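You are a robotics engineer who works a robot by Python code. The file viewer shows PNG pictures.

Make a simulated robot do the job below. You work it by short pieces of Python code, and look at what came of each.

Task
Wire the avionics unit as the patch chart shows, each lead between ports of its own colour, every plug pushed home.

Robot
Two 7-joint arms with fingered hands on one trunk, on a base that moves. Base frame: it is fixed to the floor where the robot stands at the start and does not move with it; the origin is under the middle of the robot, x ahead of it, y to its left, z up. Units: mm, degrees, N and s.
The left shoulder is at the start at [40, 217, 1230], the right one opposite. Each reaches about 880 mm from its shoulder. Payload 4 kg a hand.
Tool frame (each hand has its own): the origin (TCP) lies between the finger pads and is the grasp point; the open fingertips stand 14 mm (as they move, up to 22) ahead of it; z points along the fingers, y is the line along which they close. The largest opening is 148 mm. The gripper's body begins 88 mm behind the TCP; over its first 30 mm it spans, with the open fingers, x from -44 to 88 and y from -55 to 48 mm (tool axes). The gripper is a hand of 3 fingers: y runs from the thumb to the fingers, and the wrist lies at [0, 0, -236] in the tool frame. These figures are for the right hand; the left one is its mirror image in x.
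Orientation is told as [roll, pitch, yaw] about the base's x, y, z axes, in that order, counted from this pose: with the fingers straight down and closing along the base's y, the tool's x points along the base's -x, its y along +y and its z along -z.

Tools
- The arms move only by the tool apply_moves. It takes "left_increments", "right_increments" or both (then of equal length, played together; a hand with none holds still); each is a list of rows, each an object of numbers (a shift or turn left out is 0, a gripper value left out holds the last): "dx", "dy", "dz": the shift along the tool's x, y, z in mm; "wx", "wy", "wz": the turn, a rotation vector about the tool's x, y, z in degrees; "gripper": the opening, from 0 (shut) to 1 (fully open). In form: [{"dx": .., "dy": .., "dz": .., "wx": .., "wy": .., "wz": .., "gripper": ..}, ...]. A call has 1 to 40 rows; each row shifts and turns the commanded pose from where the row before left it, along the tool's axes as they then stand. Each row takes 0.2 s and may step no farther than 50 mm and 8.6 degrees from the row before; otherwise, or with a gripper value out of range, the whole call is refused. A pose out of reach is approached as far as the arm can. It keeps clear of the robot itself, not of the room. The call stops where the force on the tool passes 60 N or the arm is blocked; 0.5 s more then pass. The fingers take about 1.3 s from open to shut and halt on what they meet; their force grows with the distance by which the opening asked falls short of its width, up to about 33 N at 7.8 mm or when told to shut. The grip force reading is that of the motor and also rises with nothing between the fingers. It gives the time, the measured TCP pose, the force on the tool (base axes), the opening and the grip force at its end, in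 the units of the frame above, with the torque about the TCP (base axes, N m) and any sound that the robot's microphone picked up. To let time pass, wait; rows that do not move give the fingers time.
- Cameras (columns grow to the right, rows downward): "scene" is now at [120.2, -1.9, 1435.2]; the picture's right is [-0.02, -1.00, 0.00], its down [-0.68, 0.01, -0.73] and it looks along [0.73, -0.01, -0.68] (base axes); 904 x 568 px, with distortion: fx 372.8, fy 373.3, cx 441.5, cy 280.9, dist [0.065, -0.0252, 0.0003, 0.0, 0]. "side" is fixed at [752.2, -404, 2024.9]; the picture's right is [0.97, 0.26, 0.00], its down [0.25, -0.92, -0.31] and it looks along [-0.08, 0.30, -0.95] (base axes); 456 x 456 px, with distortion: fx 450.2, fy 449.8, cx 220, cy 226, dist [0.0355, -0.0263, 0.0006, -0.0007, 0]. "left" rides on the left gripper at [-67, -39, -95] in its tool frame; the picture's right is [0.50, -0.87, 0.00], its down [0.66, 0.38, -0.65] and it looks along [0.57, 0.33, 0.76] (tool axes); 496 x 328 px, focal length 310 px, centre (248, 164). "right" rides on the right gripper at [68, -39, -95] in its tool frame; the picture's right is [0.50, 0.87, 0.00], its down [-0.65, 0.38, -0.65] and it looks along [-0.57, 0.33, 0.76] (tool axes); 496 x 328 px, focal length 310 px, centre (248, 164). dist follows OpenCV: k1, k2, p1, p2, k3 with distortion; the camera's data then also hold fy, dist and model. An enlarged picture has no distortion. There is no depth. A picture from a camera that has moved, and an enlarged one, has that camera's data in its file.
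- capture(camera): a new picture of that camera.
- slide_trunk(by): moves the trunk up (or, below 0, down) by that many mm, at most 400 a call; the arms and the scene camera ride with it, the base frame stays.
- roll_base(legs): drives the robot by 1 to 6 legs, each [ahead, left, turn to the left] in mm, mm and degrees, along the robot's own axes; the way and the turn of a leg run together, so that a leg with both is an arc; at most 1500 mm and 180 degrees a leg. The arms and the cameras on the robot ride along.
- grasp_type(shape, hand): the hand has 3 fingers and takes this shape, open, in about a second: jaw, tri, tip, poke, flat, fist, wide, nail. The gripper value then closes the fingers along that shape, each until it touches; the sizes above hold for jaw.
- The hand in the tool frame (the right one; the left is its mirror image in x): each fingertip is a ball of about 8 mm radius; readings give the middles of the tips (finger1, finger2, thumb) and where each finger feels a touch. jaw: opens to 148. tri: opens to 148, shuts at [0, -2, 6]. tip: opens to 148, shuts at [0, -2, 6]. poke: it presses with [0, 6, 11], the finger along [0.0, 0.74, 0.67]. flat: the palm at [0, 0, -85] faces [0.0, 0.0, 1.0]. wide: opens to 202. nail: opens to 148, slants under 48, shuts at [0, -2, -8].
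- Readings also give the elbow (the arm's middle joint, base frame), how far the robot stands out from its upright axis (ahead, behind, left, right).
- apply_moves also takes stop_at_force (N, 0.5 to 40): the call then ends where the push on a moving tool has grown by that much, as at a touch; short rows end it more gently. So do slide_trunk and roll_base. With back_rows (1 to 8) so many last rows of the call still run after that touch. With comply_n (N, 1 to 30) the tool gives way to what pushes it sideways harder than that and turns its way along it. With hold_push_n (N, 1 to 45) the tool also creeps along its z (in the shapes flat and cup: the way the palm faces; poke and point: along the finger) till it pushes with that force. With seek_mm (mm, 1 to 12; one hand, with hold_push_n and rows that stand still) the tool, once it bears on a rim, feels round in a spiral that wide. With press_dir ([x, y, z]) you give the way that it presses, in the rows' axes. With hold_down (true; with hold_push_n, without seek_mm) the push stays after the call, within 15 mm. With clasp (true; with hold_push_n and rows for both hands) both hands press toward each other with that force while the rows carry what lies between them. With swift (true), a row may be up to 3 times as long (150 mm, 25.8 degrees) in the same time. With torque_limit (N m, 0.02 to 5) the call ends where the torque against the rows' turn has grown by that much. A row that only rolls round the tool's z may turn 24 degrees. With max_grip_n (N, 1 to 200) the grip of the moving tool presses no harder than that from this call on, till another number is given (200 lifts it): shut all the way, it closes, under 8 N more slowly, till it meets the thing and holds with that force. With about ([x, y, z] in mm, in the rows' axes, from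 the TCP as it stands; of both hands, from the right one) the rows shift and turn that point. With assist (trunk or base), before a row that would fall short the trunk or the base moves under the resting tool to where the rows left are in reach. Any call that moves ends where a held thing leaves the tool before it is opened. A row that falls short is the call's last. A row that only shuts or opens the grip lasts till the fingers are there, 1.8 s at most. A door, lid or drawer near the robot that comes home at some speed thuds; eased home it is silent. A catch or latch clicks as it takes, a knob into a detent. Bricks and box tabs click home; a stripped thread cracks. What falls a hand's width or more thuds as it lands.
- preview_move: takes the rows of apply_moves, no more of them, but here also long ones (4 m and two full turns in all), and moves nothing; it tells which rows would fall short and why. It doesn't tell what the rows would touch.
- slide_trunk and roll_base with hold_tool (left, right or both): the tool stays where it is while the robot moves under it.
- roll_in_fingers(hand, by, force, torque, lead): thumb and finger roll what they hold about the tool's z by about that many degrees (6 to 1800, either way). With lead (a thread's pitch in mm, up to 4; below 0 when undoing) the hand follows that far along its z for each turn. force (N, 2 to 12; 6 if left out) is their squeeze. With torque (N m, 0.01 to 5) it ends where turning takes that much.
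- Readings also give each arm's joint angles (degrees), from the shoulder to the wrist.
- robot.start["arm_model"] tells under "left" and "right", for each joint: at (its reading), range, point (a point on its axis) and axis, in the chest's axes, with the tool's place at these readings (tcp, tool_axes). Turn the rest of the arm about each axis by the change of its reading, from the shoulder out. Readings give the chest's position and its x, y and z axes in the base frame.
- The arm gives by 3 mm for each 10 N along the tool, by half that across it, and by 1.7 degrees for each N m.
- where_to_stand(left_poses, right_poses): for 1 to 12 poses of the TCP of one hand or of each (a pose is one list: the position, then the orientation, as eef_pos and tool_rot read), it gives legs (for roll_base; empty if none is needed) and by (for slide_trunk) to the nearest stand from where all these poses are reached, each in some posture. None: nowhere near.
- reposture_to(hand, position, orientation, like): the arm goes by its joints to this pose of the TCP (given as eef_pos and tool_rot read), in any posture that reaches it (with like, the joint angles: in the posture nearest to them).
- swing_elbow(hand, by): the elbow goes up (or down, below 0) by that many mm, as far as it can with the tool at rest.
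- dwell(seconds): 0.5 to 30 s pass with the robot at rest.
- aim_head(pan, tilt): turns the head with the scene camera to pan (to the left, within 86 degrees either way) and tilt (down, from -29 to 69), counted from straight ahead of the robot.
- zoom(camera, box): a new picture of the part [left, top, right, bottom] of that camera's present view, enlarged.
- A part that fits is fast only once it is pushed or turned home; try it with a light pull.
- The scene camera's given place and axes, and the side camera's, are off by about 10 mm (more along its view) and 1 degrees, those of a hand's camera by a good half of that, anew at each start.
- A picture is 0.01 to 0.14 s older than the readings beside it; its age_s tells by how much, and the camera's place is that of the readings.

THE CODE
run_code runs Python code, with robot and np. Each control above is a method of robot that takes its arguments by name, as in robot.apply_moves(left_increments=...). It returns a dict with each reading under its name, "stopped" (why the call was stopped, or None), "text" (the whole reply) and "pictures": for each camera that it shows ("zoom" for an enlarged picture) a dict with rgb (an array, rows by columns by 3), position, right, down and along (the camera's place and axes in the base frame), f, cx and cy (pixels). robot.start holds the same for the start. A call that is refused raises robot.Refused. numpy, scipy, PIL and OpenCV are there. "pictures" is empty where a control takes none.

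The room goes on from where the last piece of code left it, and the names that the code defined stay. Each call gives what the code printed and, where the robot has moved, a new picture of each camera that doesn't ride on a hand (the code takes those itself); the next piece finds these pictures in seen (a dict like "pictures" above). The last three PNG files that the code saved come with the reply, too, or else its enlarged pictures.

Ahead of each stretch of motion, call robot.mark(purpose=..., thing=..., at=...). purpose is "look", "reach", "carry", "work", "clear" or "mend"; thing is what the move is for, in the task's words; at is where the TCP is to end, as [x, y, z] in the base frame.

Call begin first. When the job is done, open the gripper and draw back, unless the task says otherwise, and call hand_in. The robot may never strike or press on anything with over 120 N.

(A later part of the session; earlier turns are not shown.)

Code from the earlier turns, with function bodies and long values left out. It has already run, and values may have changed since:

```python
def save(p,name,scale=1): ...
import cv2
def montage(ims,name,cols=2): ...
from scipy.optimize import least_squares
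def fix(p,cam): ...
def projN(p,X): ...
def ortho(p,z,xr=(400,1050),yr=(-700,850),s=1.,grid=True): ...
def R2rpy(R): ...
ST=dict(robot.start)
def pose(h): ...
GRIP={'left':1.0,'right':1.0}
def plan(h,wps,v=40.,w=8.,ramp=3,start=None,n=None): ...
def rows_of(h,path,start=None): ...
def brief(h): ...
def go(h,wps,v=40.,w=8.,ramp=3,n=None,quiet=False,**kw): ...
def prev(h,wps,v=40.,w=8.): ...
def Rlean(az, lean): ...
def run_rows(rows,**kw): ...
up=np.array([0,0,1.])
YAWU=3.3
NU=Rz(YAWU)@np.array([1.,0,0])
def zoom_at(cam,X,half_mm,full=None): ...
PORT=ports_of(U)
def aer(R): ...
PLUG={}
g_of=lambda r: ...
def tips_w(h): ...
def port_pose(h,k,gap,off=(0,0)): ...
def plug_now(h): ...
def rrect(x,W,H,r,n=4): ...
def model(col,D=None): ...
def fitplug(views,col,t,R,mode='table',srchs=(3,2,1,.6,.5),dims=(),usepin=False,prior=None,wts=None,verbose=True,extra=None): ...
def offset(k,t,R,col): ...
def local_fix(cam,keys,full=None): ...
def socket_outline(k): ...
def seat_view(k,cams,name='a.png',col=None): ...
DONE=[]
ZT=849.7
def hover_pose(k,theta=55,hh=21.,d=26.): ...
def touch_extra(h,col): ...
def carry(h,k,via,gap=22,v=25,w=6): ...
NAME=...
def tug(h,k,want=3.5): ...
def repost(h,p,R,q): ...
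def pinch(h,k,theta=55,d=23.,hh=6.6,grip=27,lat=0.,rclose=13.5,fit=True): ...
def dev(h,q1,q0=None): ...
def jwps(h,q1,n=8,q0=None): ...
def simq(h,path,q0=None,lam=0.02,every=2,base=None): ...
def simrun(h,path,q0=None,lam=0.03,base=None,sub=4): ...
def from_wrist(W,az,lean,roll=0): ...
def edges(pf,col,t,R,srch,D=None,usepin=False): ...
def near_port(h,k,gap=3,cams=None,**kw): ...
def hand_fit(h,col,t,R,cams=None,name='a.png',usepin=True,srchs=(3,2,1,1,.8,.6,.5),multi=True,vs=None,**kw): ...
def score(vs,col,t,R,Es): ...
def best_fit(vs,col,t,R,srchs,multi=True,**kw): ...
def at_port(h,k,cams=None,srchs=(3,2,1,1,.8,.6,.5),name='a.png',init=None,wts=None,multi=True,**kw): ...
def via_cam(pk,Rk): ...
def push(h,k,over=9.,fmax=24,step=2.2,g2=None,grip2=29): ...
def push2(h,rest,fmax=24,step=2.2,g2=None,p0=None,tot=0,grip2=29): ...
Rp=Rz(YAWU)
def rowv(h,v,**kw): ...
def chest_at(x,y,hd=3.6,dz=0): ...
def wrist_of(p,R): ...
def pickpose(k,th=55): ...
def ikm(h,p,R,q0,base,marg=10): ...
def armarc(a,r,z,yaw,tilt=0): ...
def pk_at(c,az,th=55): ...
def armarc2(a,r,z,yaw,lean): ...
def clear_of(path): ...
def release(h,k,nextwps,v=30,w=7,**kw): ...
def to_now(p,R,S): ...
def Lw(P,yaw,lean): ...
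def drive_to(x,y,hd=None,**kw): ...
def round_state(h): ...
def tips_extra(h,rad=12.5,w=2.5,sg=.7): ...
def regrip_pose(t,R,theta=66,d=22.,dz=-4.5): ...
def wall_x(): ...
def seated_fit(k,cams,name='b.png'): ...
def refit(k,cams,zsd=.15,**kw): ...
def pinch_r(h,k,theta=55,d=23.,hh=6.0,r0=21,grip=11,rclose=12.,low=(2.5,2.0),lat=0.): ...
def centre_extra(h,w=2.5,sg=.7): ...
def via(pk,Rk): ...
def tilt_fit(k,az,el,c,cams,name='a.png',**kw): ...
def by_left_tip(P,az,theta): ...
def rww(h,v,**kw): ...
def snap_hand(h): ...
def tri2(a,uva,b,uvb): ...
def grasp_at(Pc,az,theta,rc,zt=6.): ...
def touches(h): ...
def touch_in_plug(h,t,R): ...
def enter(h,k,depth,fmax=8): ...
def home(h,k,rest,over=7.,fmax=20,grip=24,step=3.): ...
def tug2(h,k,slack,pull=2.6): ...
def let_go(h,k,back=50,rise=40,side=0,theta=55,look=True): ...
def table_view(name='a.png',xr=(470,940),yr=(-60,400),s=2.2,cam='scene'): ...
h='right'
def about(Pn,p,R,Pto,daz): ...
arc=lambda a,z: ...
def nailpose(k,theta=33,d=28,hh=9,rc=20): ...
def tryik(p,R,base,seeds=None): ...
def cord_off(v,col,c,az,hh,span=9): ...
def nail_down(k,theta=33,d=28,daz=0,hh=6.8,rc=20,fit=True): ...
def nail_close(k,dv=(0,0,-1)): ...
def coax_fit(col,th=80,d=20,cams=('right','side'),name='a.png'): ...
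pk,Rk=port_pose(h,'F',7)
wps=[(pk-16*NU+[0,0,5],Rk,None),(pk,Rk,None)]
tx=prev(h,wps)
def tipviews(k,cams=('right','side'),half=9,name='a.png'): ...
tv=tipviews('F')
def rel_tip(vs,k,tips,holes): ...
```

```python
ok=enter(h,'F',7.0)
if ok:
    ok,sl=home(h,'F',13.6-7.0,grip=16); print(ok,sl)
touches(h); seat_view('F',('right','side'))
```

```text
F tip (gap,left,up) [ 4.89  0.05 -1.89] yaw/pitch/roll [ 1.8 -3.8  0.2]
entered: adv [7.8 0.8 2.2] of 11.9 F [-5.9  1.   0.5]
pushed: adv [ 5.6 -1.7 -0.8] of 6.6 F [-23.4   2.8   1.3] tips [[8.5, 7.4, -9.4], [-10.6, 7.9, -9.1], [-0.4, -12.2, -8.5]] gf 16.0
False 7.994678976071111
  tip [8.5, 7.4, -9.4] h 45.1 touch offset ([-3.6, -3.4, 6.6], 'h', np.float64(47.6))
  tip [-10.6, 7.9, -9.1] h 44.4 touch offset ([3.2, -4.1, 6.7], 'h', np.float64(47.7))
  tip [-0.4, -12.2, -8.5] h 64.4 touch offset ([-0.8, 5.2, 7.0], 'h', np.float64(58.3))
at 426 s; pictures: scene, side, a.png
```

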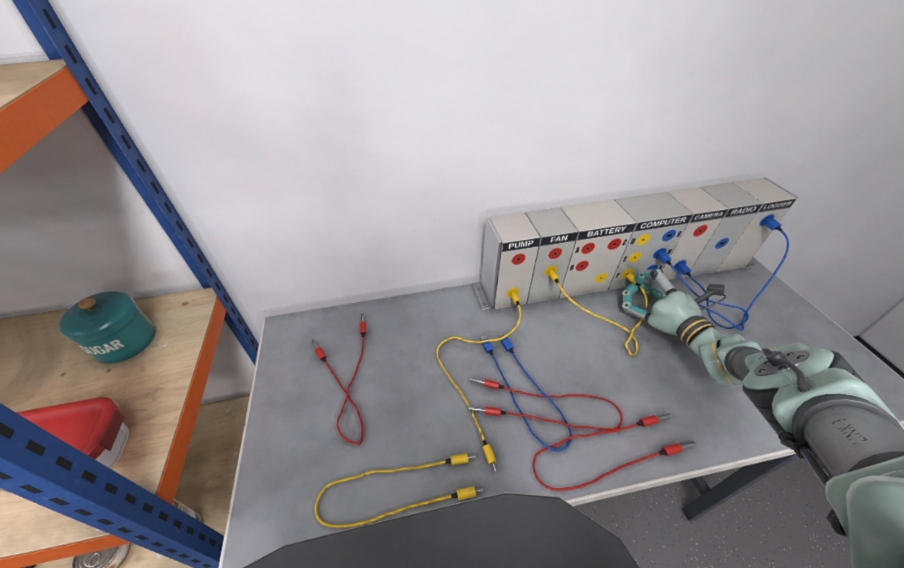

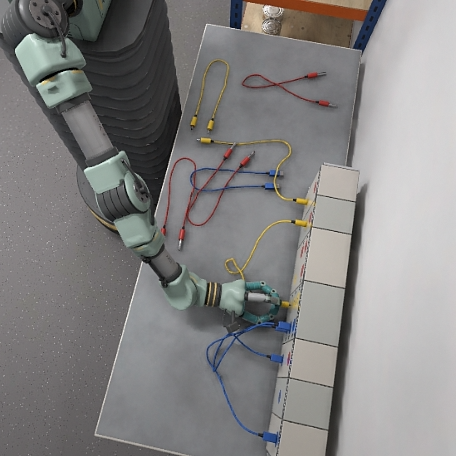

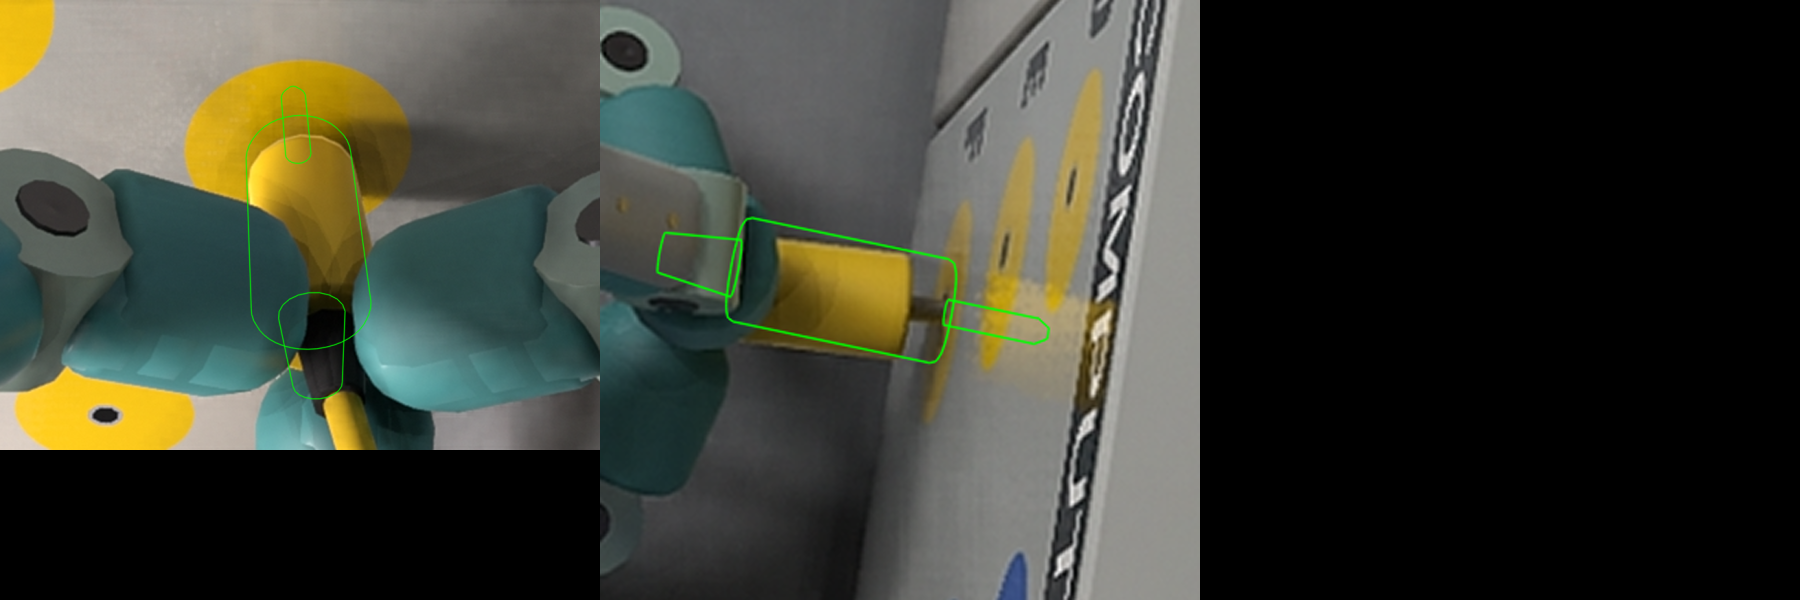

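```python
p0=pose(h)[0]
res=run_rows({h:[rowv(h,[-2.5,1.2,0]),rowv(h,[-1.5,1.0,0]),dict(dx=0.),dict(dx=0.),dict(dx=0.)]})
print((Rp.T@(pose(h)[0]-p0)).round(1),(Rp.T@np.array(ST['right_mean force'])).round(1)); brief(h)
t,R,vs=at_port(h,'F',init=(PORT['F']-5.3*NU,Rp))
```

```text
[ 2.1  1.8 -0.8] [-11.8   0.7  -0.3]
right t 427.2 pos [ 860.  -198.1  900.1] rpy [-83.    0.2  98.3] F [-10.8   0.4  -0.6] M [ 0.01 -0.04 -0.01] open 7.6 gf 15.0
   q [  49.   45. -118.   27.  -77.  -62.   46.] elbow [ 470. -117. 1126.] tips [[7.9, 6.6, -9.7], [-10.2, 7.8, -7.9], [0.0, -11.6, -7.8]] {'right_touch': [[5.5, 3.5, -1.9], [-6.4, 4.3, -2.2], [-0.5, -7.8, -0.8]]}
right [('F', 0.67), ('E', 1.0), ('BATy', 0.76)] [-0.4  -0.47 -0.66  0.02 -0.03 -0.01]
side [('F', 0.44), ('E', 0.67), ('BATy', 0.57), ('D', 0.75), ('G', 0.65), ('C', 0.65)] [ 0.    0.01  0.01  0.   -0.    0.  ]
fit t [ 883.69 -194.77  901.13] az/el/roll [ 5.9 -0.8  0. ] n [(5, 1, 26), (60, 7, 0)] scores [81, 79, 67, 73, 75]
tips in plug frame [[-33.9, -9.3, -6.8], [-33.0, 8.9, -8.3], [-30.4, -1.1, 11.0]] theta 83.4
F tip (gap,left,up) [-11.77   0.48   0.49] yaw/pitch/roll [ 2.2 -0.8  0. ]
at 427 s; pictures: scene, side, a.png
```

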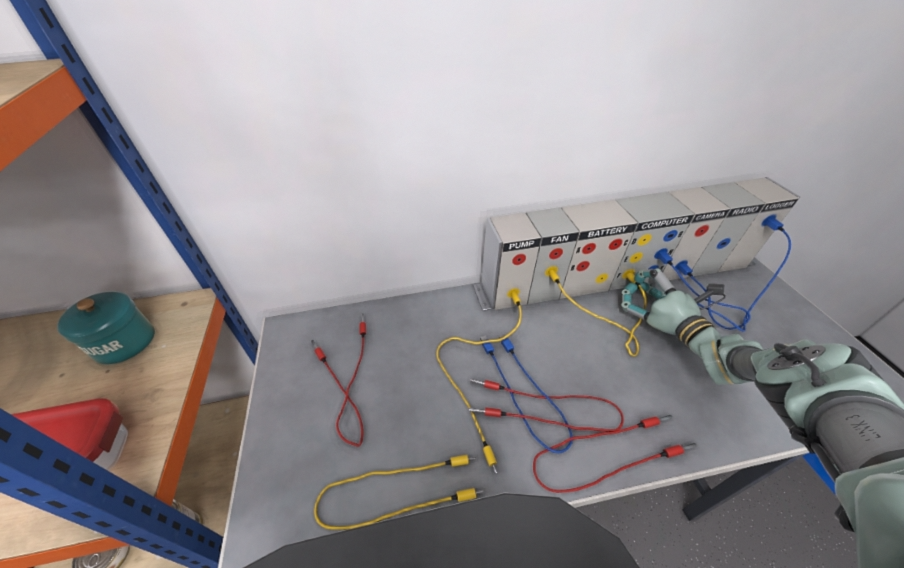

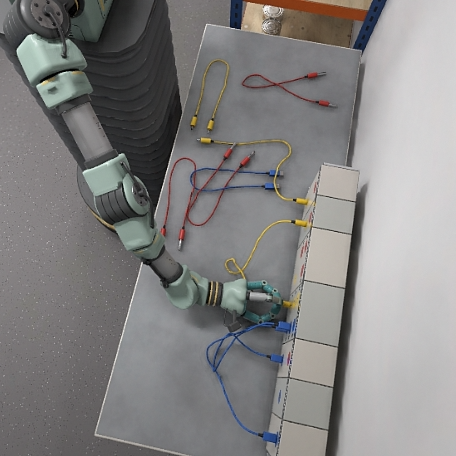

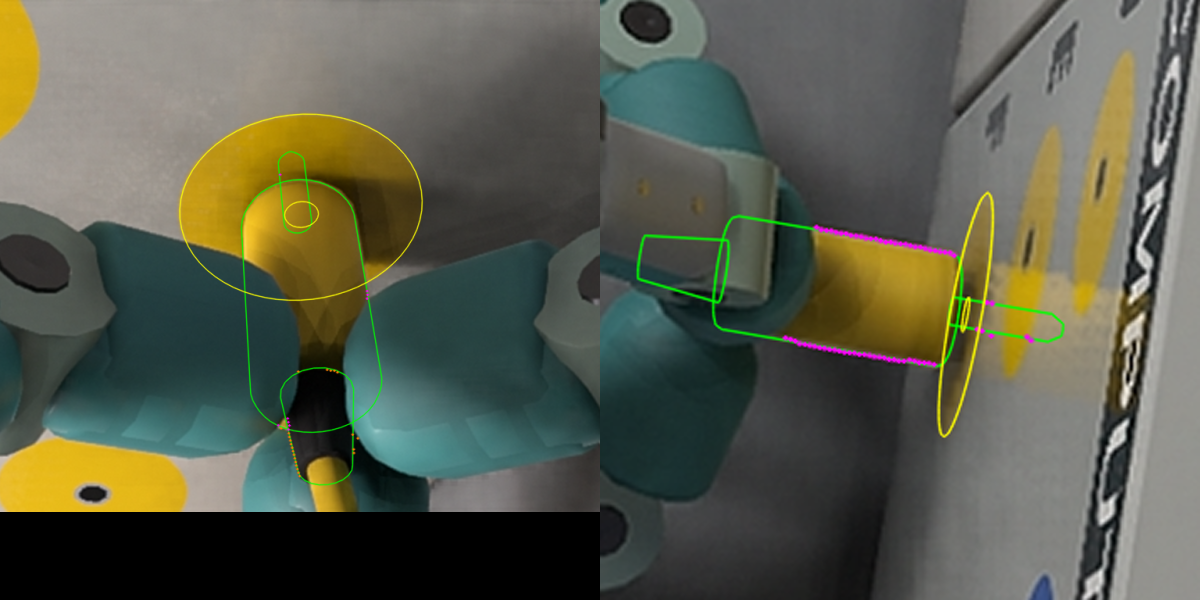

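```python
p0=pose(h)[0]
res=run_rows({h:[rowv(h,[2.5,.6,0]),rowv(h,[2.0,.4,0]),dict(dx=0.),dict(dx=0.),dict(dx=0.)]},stop_at_force=14)
print((Rp.T@(pose(h)[0]-p0)).round(1),(Rp.T@np.array(ST['right_mean force'])).round(1),'snap' in res['text']); brief(h)
seat_view('F',('right','side'));
```

```text
STOP: None ['heard: snap']
[2.9 0.7 0.2] [-13.9  -0.6   0.8] True
right t 428.4 pos [ 862.8 -197.2  900.3] rpy [-83.    0.3  98.2] F [-14.5  -0.4   1.1] M [ 0.01 -0.05 -0.02] open 7.6 gf 14.9
   q [  48.   44. -118.   25.  -77.  -62.   48.] elbow [ 469. -112. 1121.] tips [[7.9, 6.6, -9.7], [-10.2, 7.8, -7.9], [0.0, -11.6, -7.8]] {'right_touch': [[4.9, 3.8, -2.3], [-6.1, 4.4, -2.6], [-0.8, -6.9, -0.1]]}
at 428 s; pictures: scene, side, a.png
```

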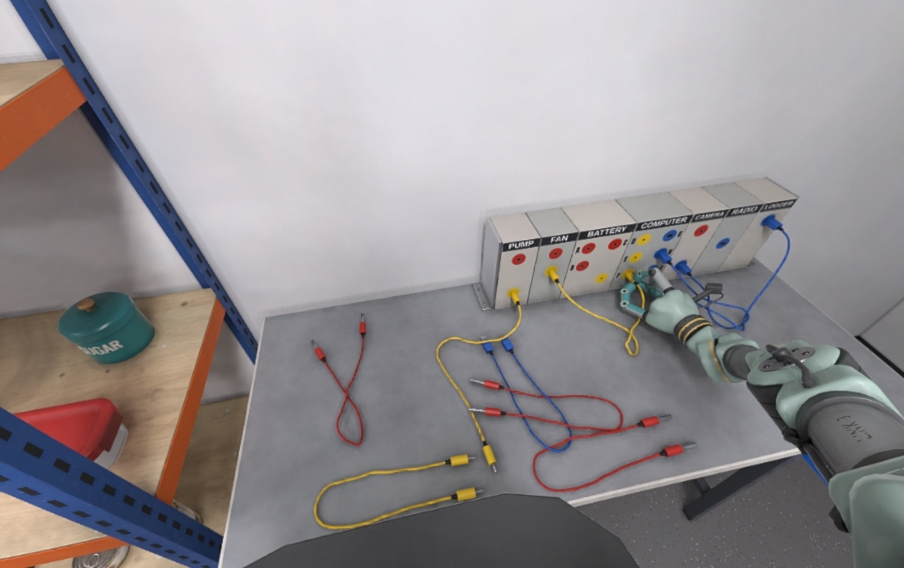

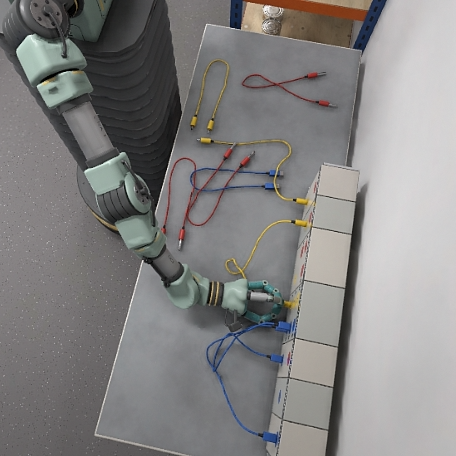

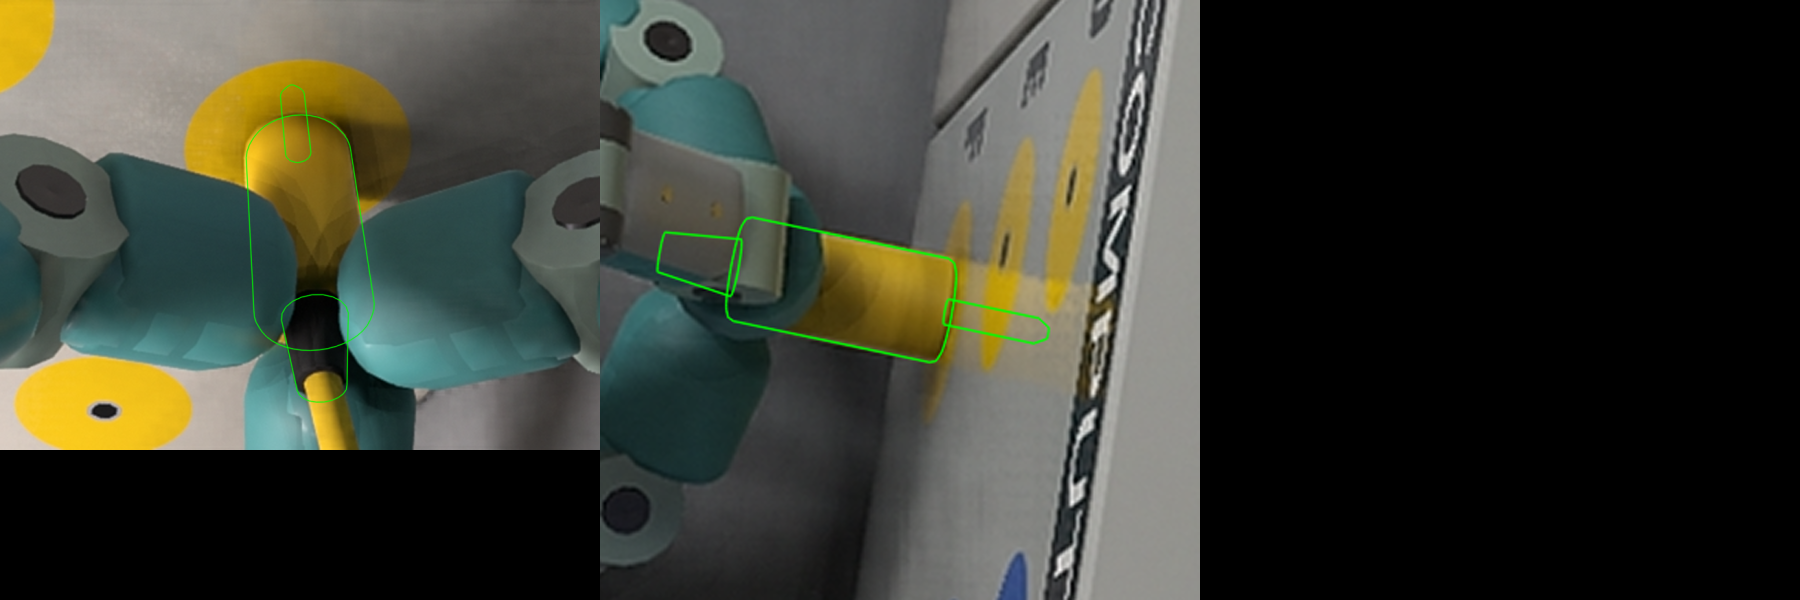

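```python
f=tug2(h,'F',6.5,pull=3); touches(h)
seated_fit('F',(h,'side'),name='a.png')
gp,gR=nailpose('Y1b'); hov=gp+[0,0,45]
p,R=pose(h)
wps=[(p-50*NU+[0,0,28],Rlean(YAWU,72),None),(np.array([740,-100,975.]),Rlean(-8,52),None),(np.array([630,130,965.]),Rlean(-50,36),None),(hov,gR,g_of(20))]
pth=plan(h,wps,25,5); Q,Er,El=simrun(h,pth)
for i in range(0,len(pth),3): print(pth[i][0].round(0),Q[i].round(0),Er[i].round(1),El[i].round(0))
prev(h,wps)
```

```text
pull: moved [-1.3  3.   0.4] F [ 0.8 -2.5 -1.4]
  tip [9.4, 7.4, -7.9] h 44.6 touch offset ([-3.2, -4.1, 6.8], 'h', np.float64(47.9))
  tip [-9.2, 7.4, -7.2] h 44.5 touch offset ([2.2, -4.4, 7.4], 'h', np.float64(48.0))
  tip [0.6, -12.0, -7.3] h 63.8 touch offset ([-1.9, 4.7, 7.4], 'h', np.float64(58.2))
F front of the body off the face by 0.0
[ 856. -195.  903.] [  51.   48. -117.   35.  -76.  -60.   41.] 0.0 [ 463. -130. 1142.]
[ 807. -197.  931.] [  64.   67. -120.   73.  -64.  -41.    6.] 0.0 [ 417. -203. 1232.]
[ 766. -150.  964.] [  83.   74. -130.  100.  -16.  -38.  -43.] 0.0 [ 390. -225. 1285.]
[732. -86. 975.] [  93.   71. -135.  117.   18.  -59.  -55.] 0.0 [ 412. -217. 1304.]
[699. -20. 974.] [  90.   60. -131.  127.   41.  -86.  -38.] 0.0 [ 470. -182. 1301.]
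[669.  48. 971.] [  87.   45. -126.  131.   67. -110.   -9.] 0.0 [ 539. -115. 1289.]
[638. 115. 966.] [  88.   28. -125.  128.   91. -120.   19.] 0.0 [ 594.  -22. 1291.]
[604. 176. 954.] [  88.   14. -125.  120.  107. -118.   36.] 0.0 [ 617.   67. 1292.]
[574. 226. 929.] [  85.    5. -124.  111.  115. -113.   47.] 0.0 [ 618.  126. 1273.]
[552. 260. 905.] [  82.   -1. -124.  102.  120. -110.   53.] 0.0 [ 612.  162. 1252.]
19 rows: every row is in reach
right fingertips at the last pose, as now bent (base frame): [[538.0, 272.0, 904.0], [556.0, 272.0, 903.0], [547.0, 256.0, 914.0]]
at 430 s; pictures: scene, side, a.png
```

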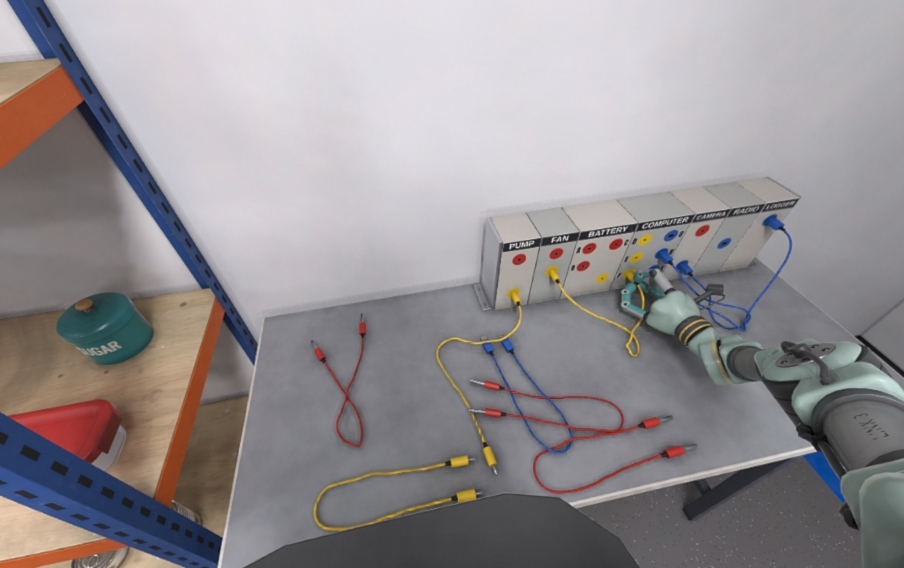

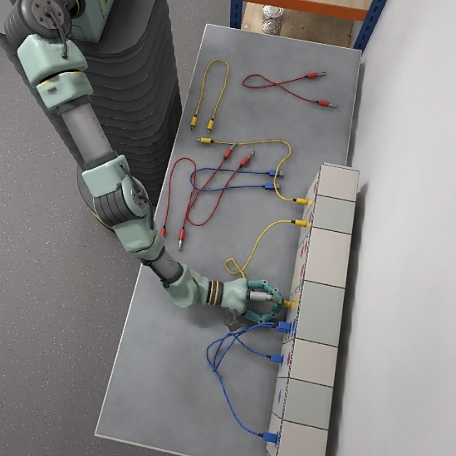

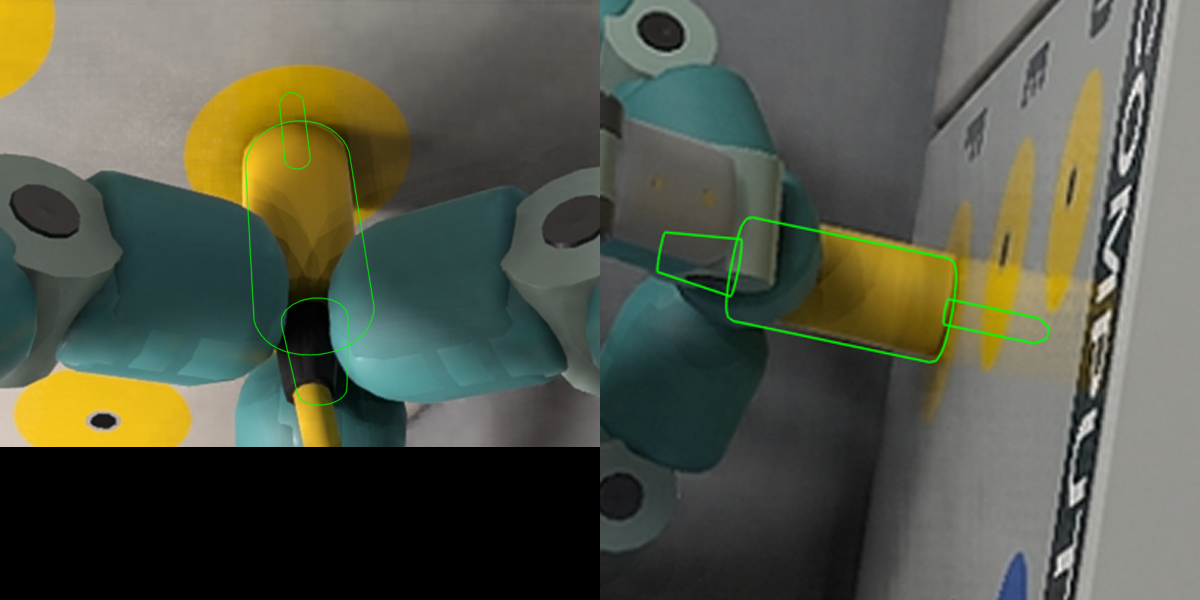

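```python
p0=pose(h)[0]
res=run_rows({h:[rowv(h,[-1.6,-1.3,-.4]),rowv(h,[-1.4,-1.2,0]),dict(dx=0.),dict(dx=0.),dict(dx=0.)]})
print((Rp.T@(pose(h)[0]-p0)).round(1),(Rp.T@np.array(ST['right_mean force'])).round(1)); touches(h)
seated_fit('F',(h,'side'),name='a.png');
```

```text
[-4.  -2.6 -0.9] [ 3.   0.2 -0.2]
  tip [7.8, 5.1, -7.7] h 45.9 touch offset ([-5.9, -3.0, 0.6], 'h', np.float64(48.8))
  tip [-8.8, 5.6, -6.7] h 45.3 touch offset ([4.8, -3.3, -0.9], 'h', np.float64(48.7))
  tip [0.6, -8.8, -8.0] h 59.8 touch offset ([-0.3, 5.9, 1.6], 'h', np.float64(53.7))
F front of the body off the face by -0.2
at 432 s; pictures: scene, side, a.png
```

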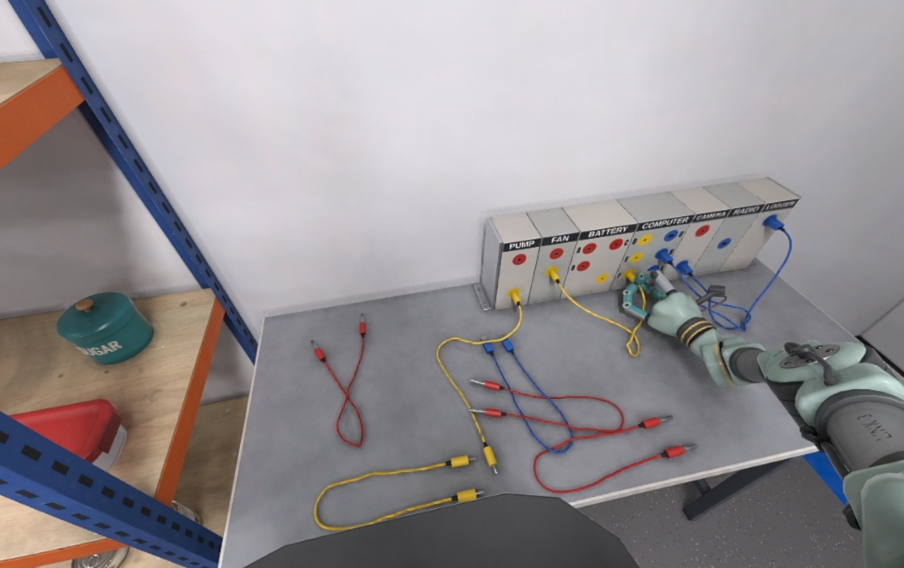

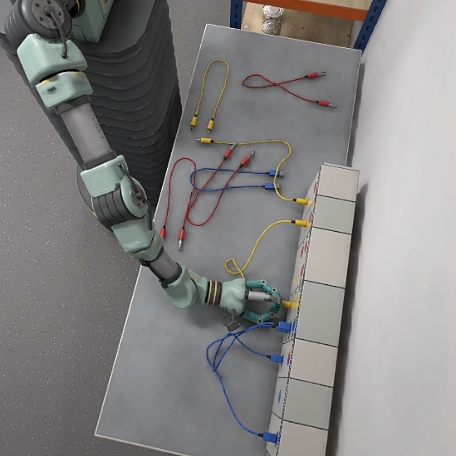

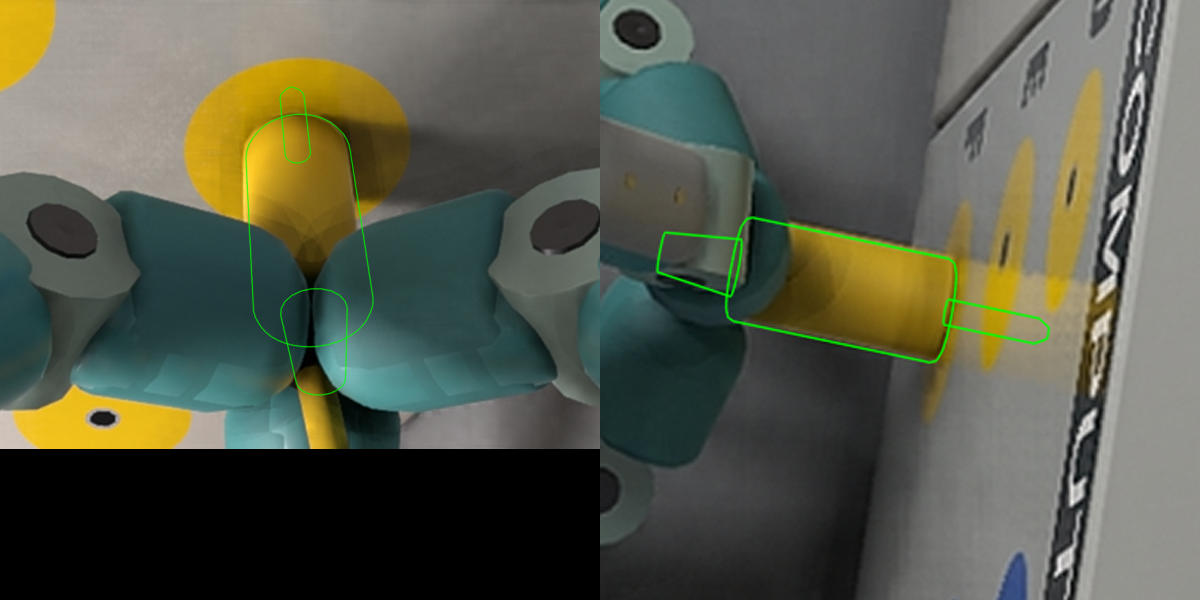

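```python
DONE.append('F')
def leave(k,wps,thing,at,v=34,w=7,back=52,rise=32,theta=70):
    p,R=pose(h); az=np.degrees(np.arctan2(R[1,2],R[0,2]))
    robot.mark(purpose='clear',thing='plug in '+NAME[k],at=(p-back*NU+rise*up).round().tolist())
    d=R.T@(-3.5*NU); rows=[dict(dx=0.,gripper=g_of(19)),dict(dx=d[0],dy=d[1],dz=d[2],gripper=g_of(21))]
    GRIP[h]=g_of(21); st=(p-3.5*NU,R)
    path=plan(h,[(p-22*NU+6*up,R,g_of(24)),(p-back*NU+rise*up,Rlean(az,theta),None)]+wps,v=v,w=w,ramp=4,start=st)
    res=run_rows({h:rows+rows_of(h,path,st)}); robot.mark(purpose='reach',thing=thing,at=np.round(at).tolist()); brief(h); return res
gp,gR=nailpose('Y1b',d=26); hov=gp+[0,0,40]
leave('F',[(np.array([745,-110,985.]),Rlean(-8,52),None),(np.array([630,130,965.]),Rlean(-50,36),None),(hov,gR,g_of(24))],'yellow lead plug for BATTERY',gp)
seated_fit('F',('side',),name=None)
ims=refit('Y1b',(h,),usepin=True,zsd=.05); montage(ims+[robot.capture(camera='right')['pictures']['right']],'a.png',2)
```

```text
right t 438.3 pos [547.9 259.4 898.8] rpy [-33.6   0.5   0.9] F [-1.4  0.6  0.1] M [-0.02 -0.01 -0.03] open 31.0 gf 0.0
   q [  78.    2. -120.  103.  121. -118.   59.] elbow [ 612.  147. 1226.] tips [[20.6, 12.1, -8.0], [-20.8, 11.9, -8.5], [-0.2, -24.1, -9.0]] {}
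F front of the body off the face by 0.0
fit t [550.17 247.86 856.71] az/el/roll [-89.49   0.    -0.  ] n [(96, 56, 3)] rms 0.36 sd [0.04 0.04 0.05 0.01 0.01 0.15] {}
at 438 s; pictures: scene, side, a.png
```

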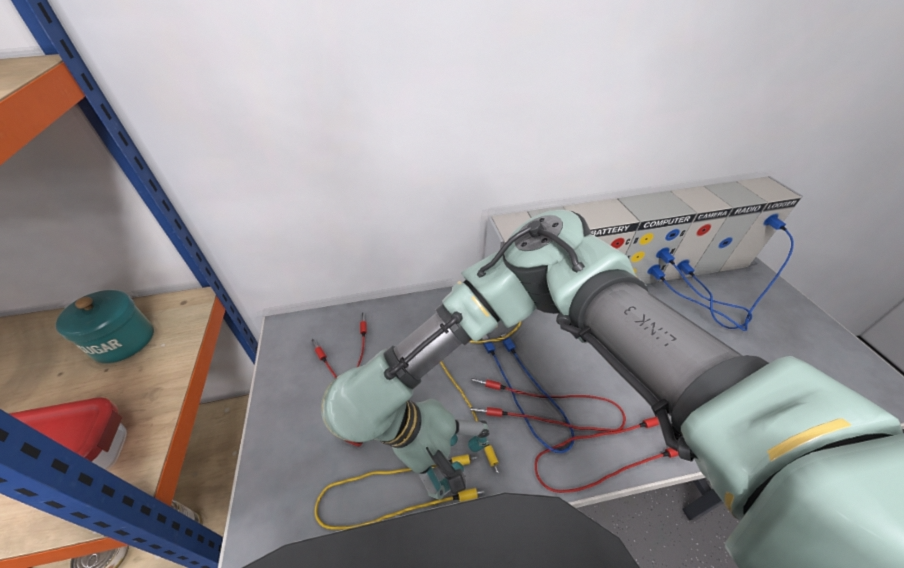

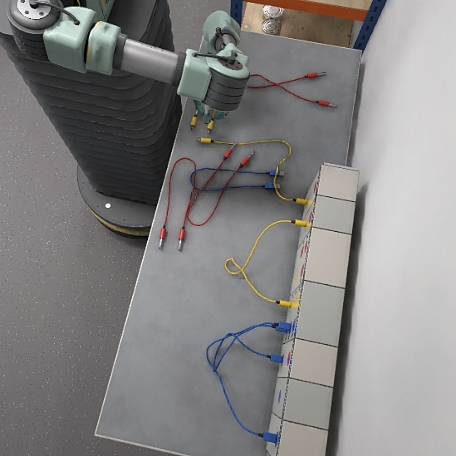

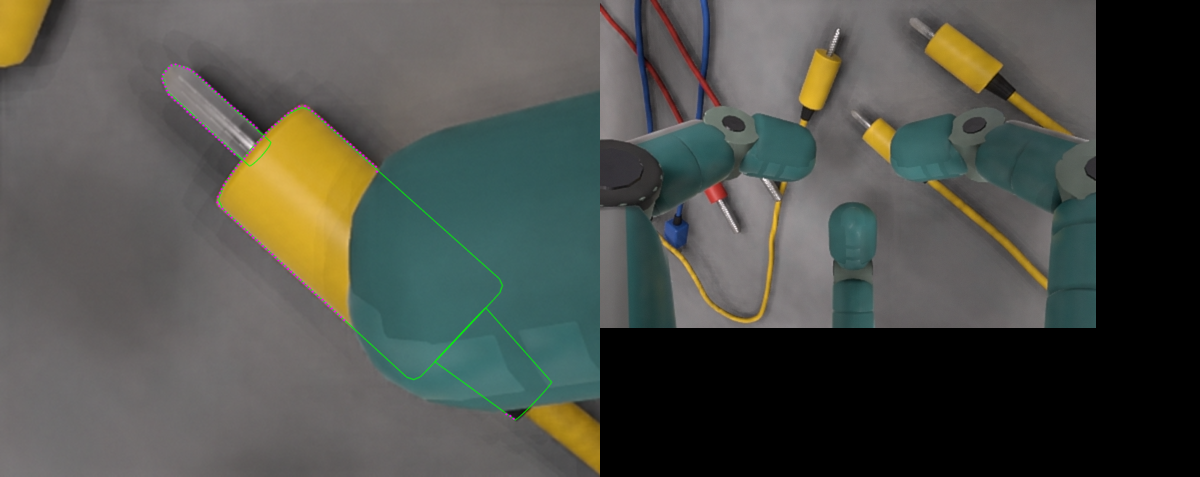

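```python
ims=refit('Y2a',(h,),usepin=True,zsd=.05)
gp,gR=nailpose('Y2a',d=27); hov=gp+[0,0,30]; print(gp.round(1))
robot.mark(purpose='reach',thing='yellow lead plug for COMPUTER E',at=gp.round().tolist())
wps=[(hov,gR,g_of(27))]
tx=prev(h,wps+[(gp,gR,None)])
if 'every row' in tx:
    go(h,wps,v=20,w=7,ramp=3)
    ims=refit('Y2a',(h,),usepin=True,zsd=.05); hc=fix(robot.capture(camera='right')['pictures']['right'],'right')
    montage(ims+[ortho(hc,ZT+7,(490,630),(150,300),s=4)],'a.png',2)
```

```text
fit t [535.98 207.82 856.74] az/el/roll [-170.64   -0.      0.  ] n [(149, 44, 13)] rms 0.51 sd [0.05 0.04 0.05 0.01 0.01 0.11] {}
[550.  210.1 857.4]
14 rows: every row is in reach
right fingertips at the last pose, as now bent (base frame): [[561.0, 233.0, 856.0], [568.0, 192.0, 856.0], [535.0, 208.0, 875.0]]
right t 441.6 pos [551.2 210.8 886. ] rpy [-32.6   0.3 -80.7] F [-0.1  0.   0.3] M [0.03 0.02 0.  ] open 36.1 gf 0.0
   q [  77.   25. -115.   93.  132.  -91.   84.] elbow [ 595.    3. 1228.] tips [[22.4, 13.7, -7.8], [-23.1, 13.2, -8.0], [-0.4, -25.4, -7.5]] {}
fit t [536.88 209.37 856.72] az/el/roll [-170.95    0.      0.  ] n [(139, 54, 2)] rms 0.4 sd [0.04 0.04 0.05 0.01 0.01 0.12] {}
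at 442 s; pictures: scene, side, a.png
```

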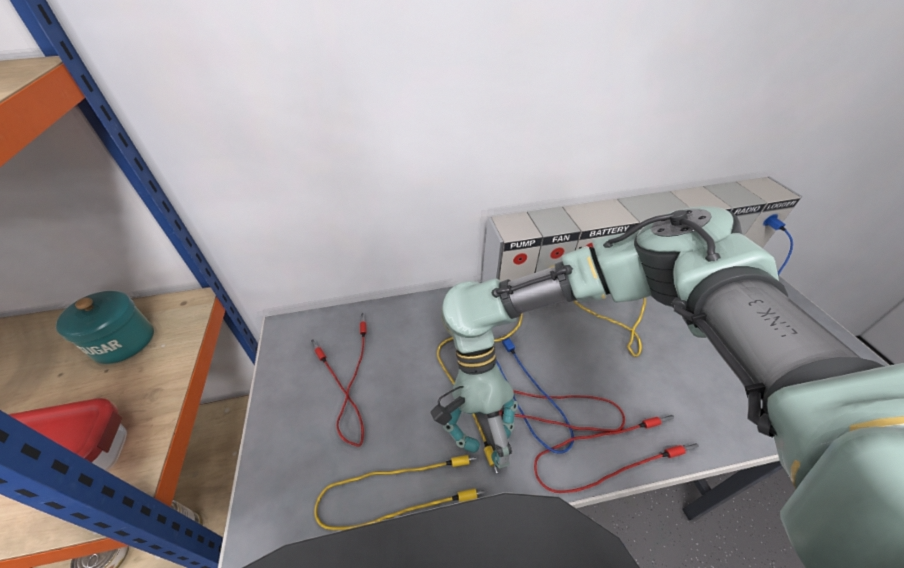

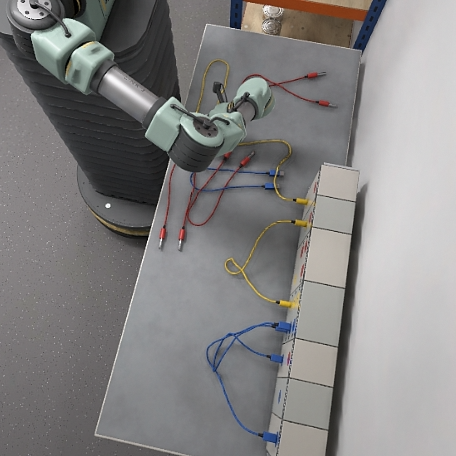

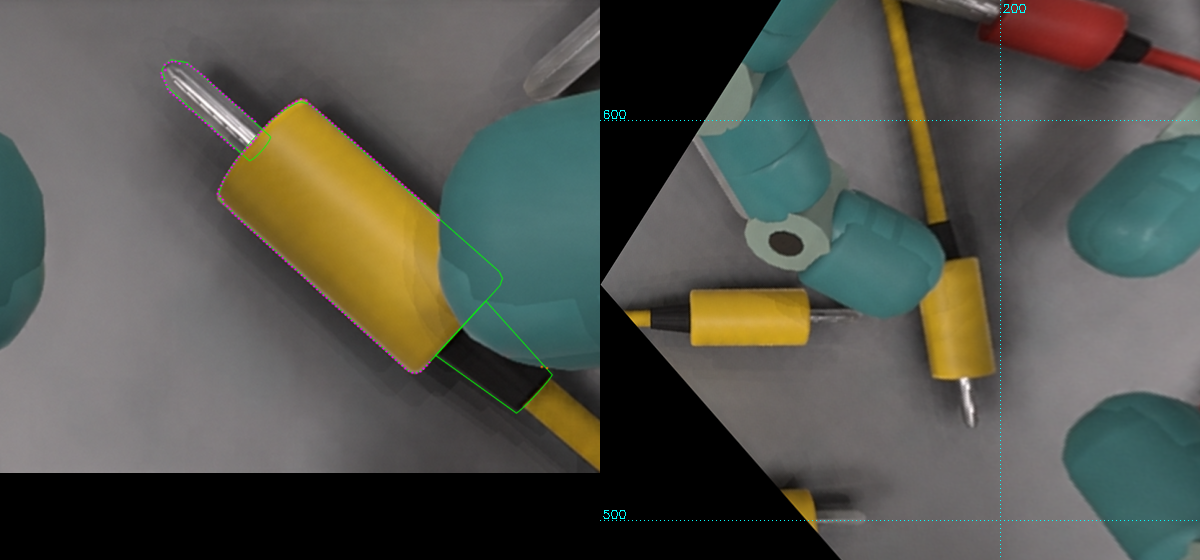

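```python
nail_down('Y2a',d=27,fit=False,hh=7.2)
save(zoom_at('right',PLUG['Y2a'][0]-14*PLUG['Y2a'][1][:,0],40),'a.png',2)
```

```text
right t 443.8 pos [549.5 212.9 857.2] rpy [-32.8  -0.2 -80.6] F [-0.2 -1.1  4.5] M [ 0.05 -0.06  0.01] open 22.5 gf 0.1
   q [  74.   23. -115.   89.  130.  -90.   82.] elbow [ 592.   12. 1207.] tips [[15.1, 9.5, -7.6], [-17.2, 10.1, -7.9], [0.2, -19.9, -8.1]] {'right_touch': [[34.7, 24.0, -6.4], [-16.9, 15.0, -1.6], None]}
  tip [15.1, 9.5, -7.6] h 8.7 touch offset ([19.6, 14.5, 1.2], 'h', np.float64(-0.2))
  tip [-17.2, 10.1, -7.9] h 8.7 touch offset ([0.3, 4.9, 6.3], 'h', np.float64(0.8))
  tip [0.2, -19.9, -8.1] h 25.1 touch offset None
tips in plug frame [[-25.0, -16.7, 1.7], [-25.9, 15.6, 1.7], [-0.7, -1.7, 18.1]]
at 444 s; pictures: scene, side, a.png
```

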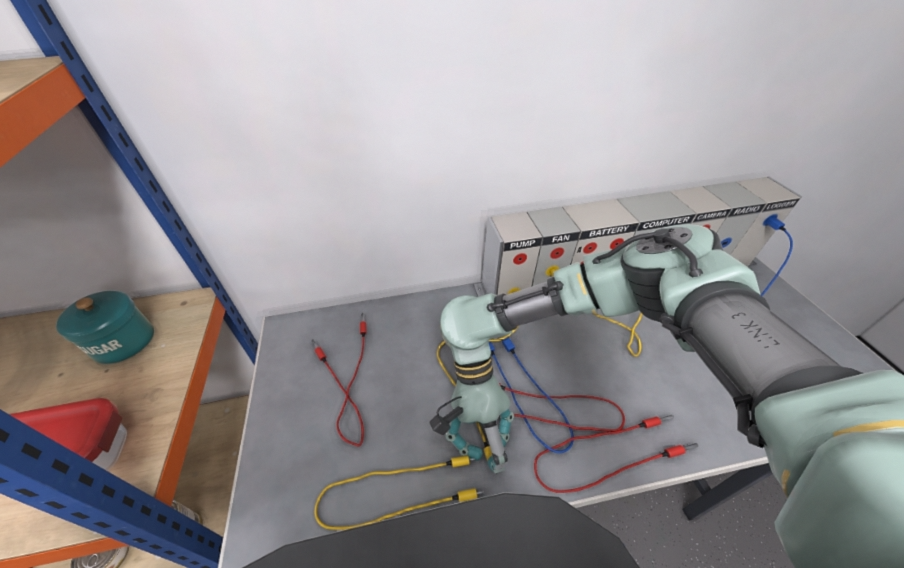

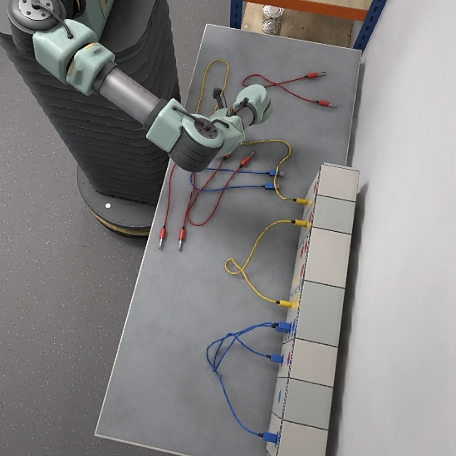

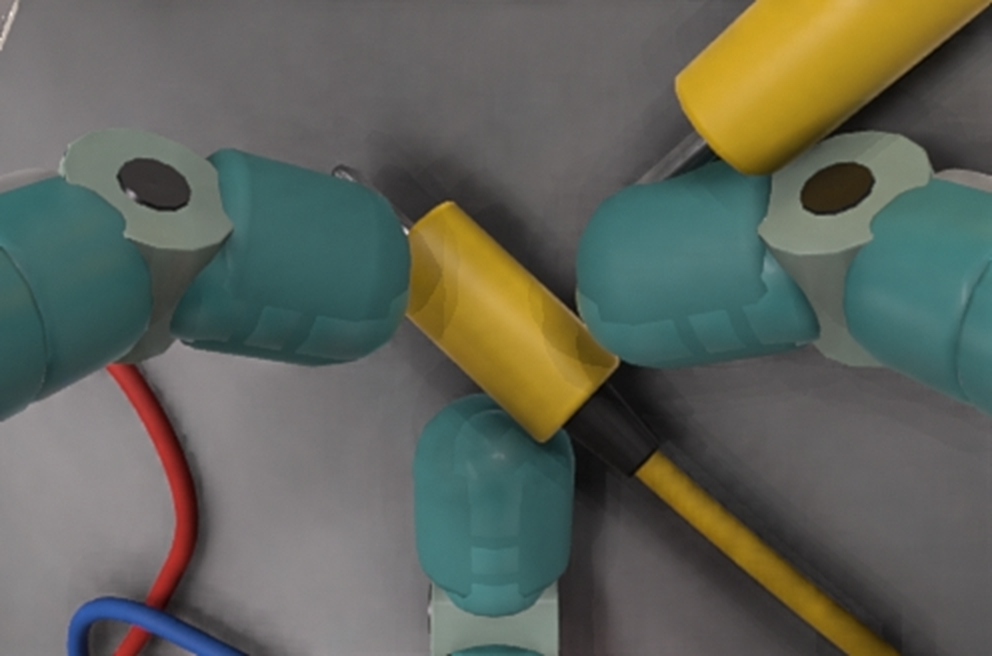

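```python
nail_close('Y2a',dv=(0,0,0))
t,R=PLUG['Y2a']; az=aer(R)[0]; C0=tips_w(h)[:2].mean(0)
robot.mark(purpose='carry',thing='yellow lead plug to COMPUTER E',at=(PORT['E']-14*NU).round().tolist())
W=[grasp_at(C0+[0,0,24],az+3,37,12,-9),grasp_at([590,208,945],-148,42,12,-9)]
W2=[grasp_at([680,165,1090],-80,48,12,-9),grasp_at([752,-10,1110],-22,64,12,-9),grasp_at([795,-185,985],0,76,12,-9)]
wps=[w+(None,) for w in W]; wps2=[w+(None,) for w in W2]
go(h,wps,v=14,w=4.5,ramp=3); touches(h)
montage([robot.capture(camera='right')['pictures']['right'],zoom_at('side',pose(h)[0],60)],'b.png',2)
pth=plan(h,wps2,25,5); Q,Er,El=simrun(h,pth)
for i in range(0,len(pth),3): print(pth[i][0].round(0),Q[i].round(0),Er[i].round(1),El[i].round(0))
prev(h,wps2)
```

```text
right t 445.1 pos [549.  213.1 855.5] rpy [-32.9  -0.3 -80.7] F [0.9 0.1 2.8] M [ 0.01  0.07 -0.02] open 16.1 gf 15.7
   q [  74.   23. -115.   89.  130.  -90.   81.] elbow [ 594.   17. 1204.] tips [[12.6, 5.8, -8.8], [-13.0, 6.0, -9.8], [0.1, -10.0, -12.5]] {'right_touch': [[6.4, 7.3, -3.7], [-5.3, 7.2, -2.5], [-0.1, -4.6, -7.5]]}
  tip [12.6, 5.8, -8.8] h 10.0 touch offset ([-6.2, 1.5, 5.1], 'h', np.float64(4.9))
  tip [-13.0, 6.0, -9.8] h 10.8 touch offset ([7.7, 1.2, 7.3], 'h', np.float64(4.0))
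  tip [0.1, -10.0, -12.5] h 21.7 touch offset ([-0.2, 5.4, 5.0], 'h', np.float64(14.6))
touch in plug frame [[-20.7, -8.2, -2.1], [-20.0, 3.5, -3.0], [-12.8, -1.7, 7.6]]
right t 447.7 pos [581.3 200.  941.1] rpy [-42.1   0.4 -58.1] F [ 1.  0. -1.] M [-0.01  0.02 -0.01] open 14.5 gf 15.5
   q [  83.   15. -119.   83.  150. -113.   72.] elbow [ 618.   65. 1258.] tips [[11.7, 4.2, -10.0], [-13.0, 6.0, -9.8], [-0.8, -12.2, -9.3]] {'right_touch': [[6.2, 6.6, -5.2], [-5.6, 7.0, -5.0], [0.4, -6.7, -3.3]]}
  tip [11.7, 4.2, -10.0] h 96.1 touch offset ([-5.5, 2.4, 4.8], 'h', np.float64(90.9))
  tip [-13.0, 6.0, -9.8] h 94.6 touch offset ([7.4, 1.0, 4.8], 'h', np.float64(90.4))
  tip [-0.8, -12.2, -9.3] h 106.5 touch offset ([1.2, 5.5, 6.0], 'h', np.float64(98.3))
[583. 200. 944.] [  83.   15. -119.   82.  151. -114.   70.] 0.0 [ 615.   68. 1263.]
[600. 198. 978.] [  88.   12. -119.   83.  154. -122.   66.] 0.0 [ 620.   86. 1289.]
[ 621.  192. 1016.] [  93.    9. -120.   86.  155. -129.   61.] 0.0 [ 622.  101. 1319.]
[ 643.  181. 1050.] [  97.    9. -120.   90.  153. -135.   56.] 0.0 [ 621.  104. 1345.]
[ 665.  167. 1076.] [  99.   11. -118.   97.  149. -141.   51.] 0.0 [ 619.   94. 1362.]
[ 687.  150. 1091.] [  99.   15. -116.  105.  142. -146.   46.] 0.0 [ 617.   69. 1364.]
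[ 707.  122. 1099.] [  98.   22. -114.  114.  132. -153.   41.] 0.0 [ 609.   26. 1354.]
[ 725.   85. 1105.] [  92.   33. -109.  124.  120. -162.   32.] 0.0 [ 588.  -39. 1322.]
[ 743.   40. 1109.] [  69.   48.  -82.  131.   84. -156.  -10.] 0.0 [ 519. -120. 1225.]
[ 764.  -21. 1111.] [  68.   65.  -86.  131.   41. -106.  -51.] 0.0 [ 441. -192. 1252.]
[ 782.  -83. 1080.] [ 64.  76. -91. 120.  12. -67. -61.] 0.0 [ 380. -224. 1266.]
[ 795. -138. 1033.] [ 57.  77. -92. 104. -19. -44. -49.] 0.0 [ 364. -228. 1257.]
[ 804. -181.  993.] [ 48.  74. -89.  87. -52. -36. -21.] 0.0 [ 369. -221. 1234.]
25 rows: every row is in reach
right fingertips at the last pose, as now bent (base frame): [[795.0, -197.0, 987.0], [795.0, -172.0, 986.0], [799.0, -185.0, 1004.0]]
at 448 s; pictures: scene, side, b.png
```

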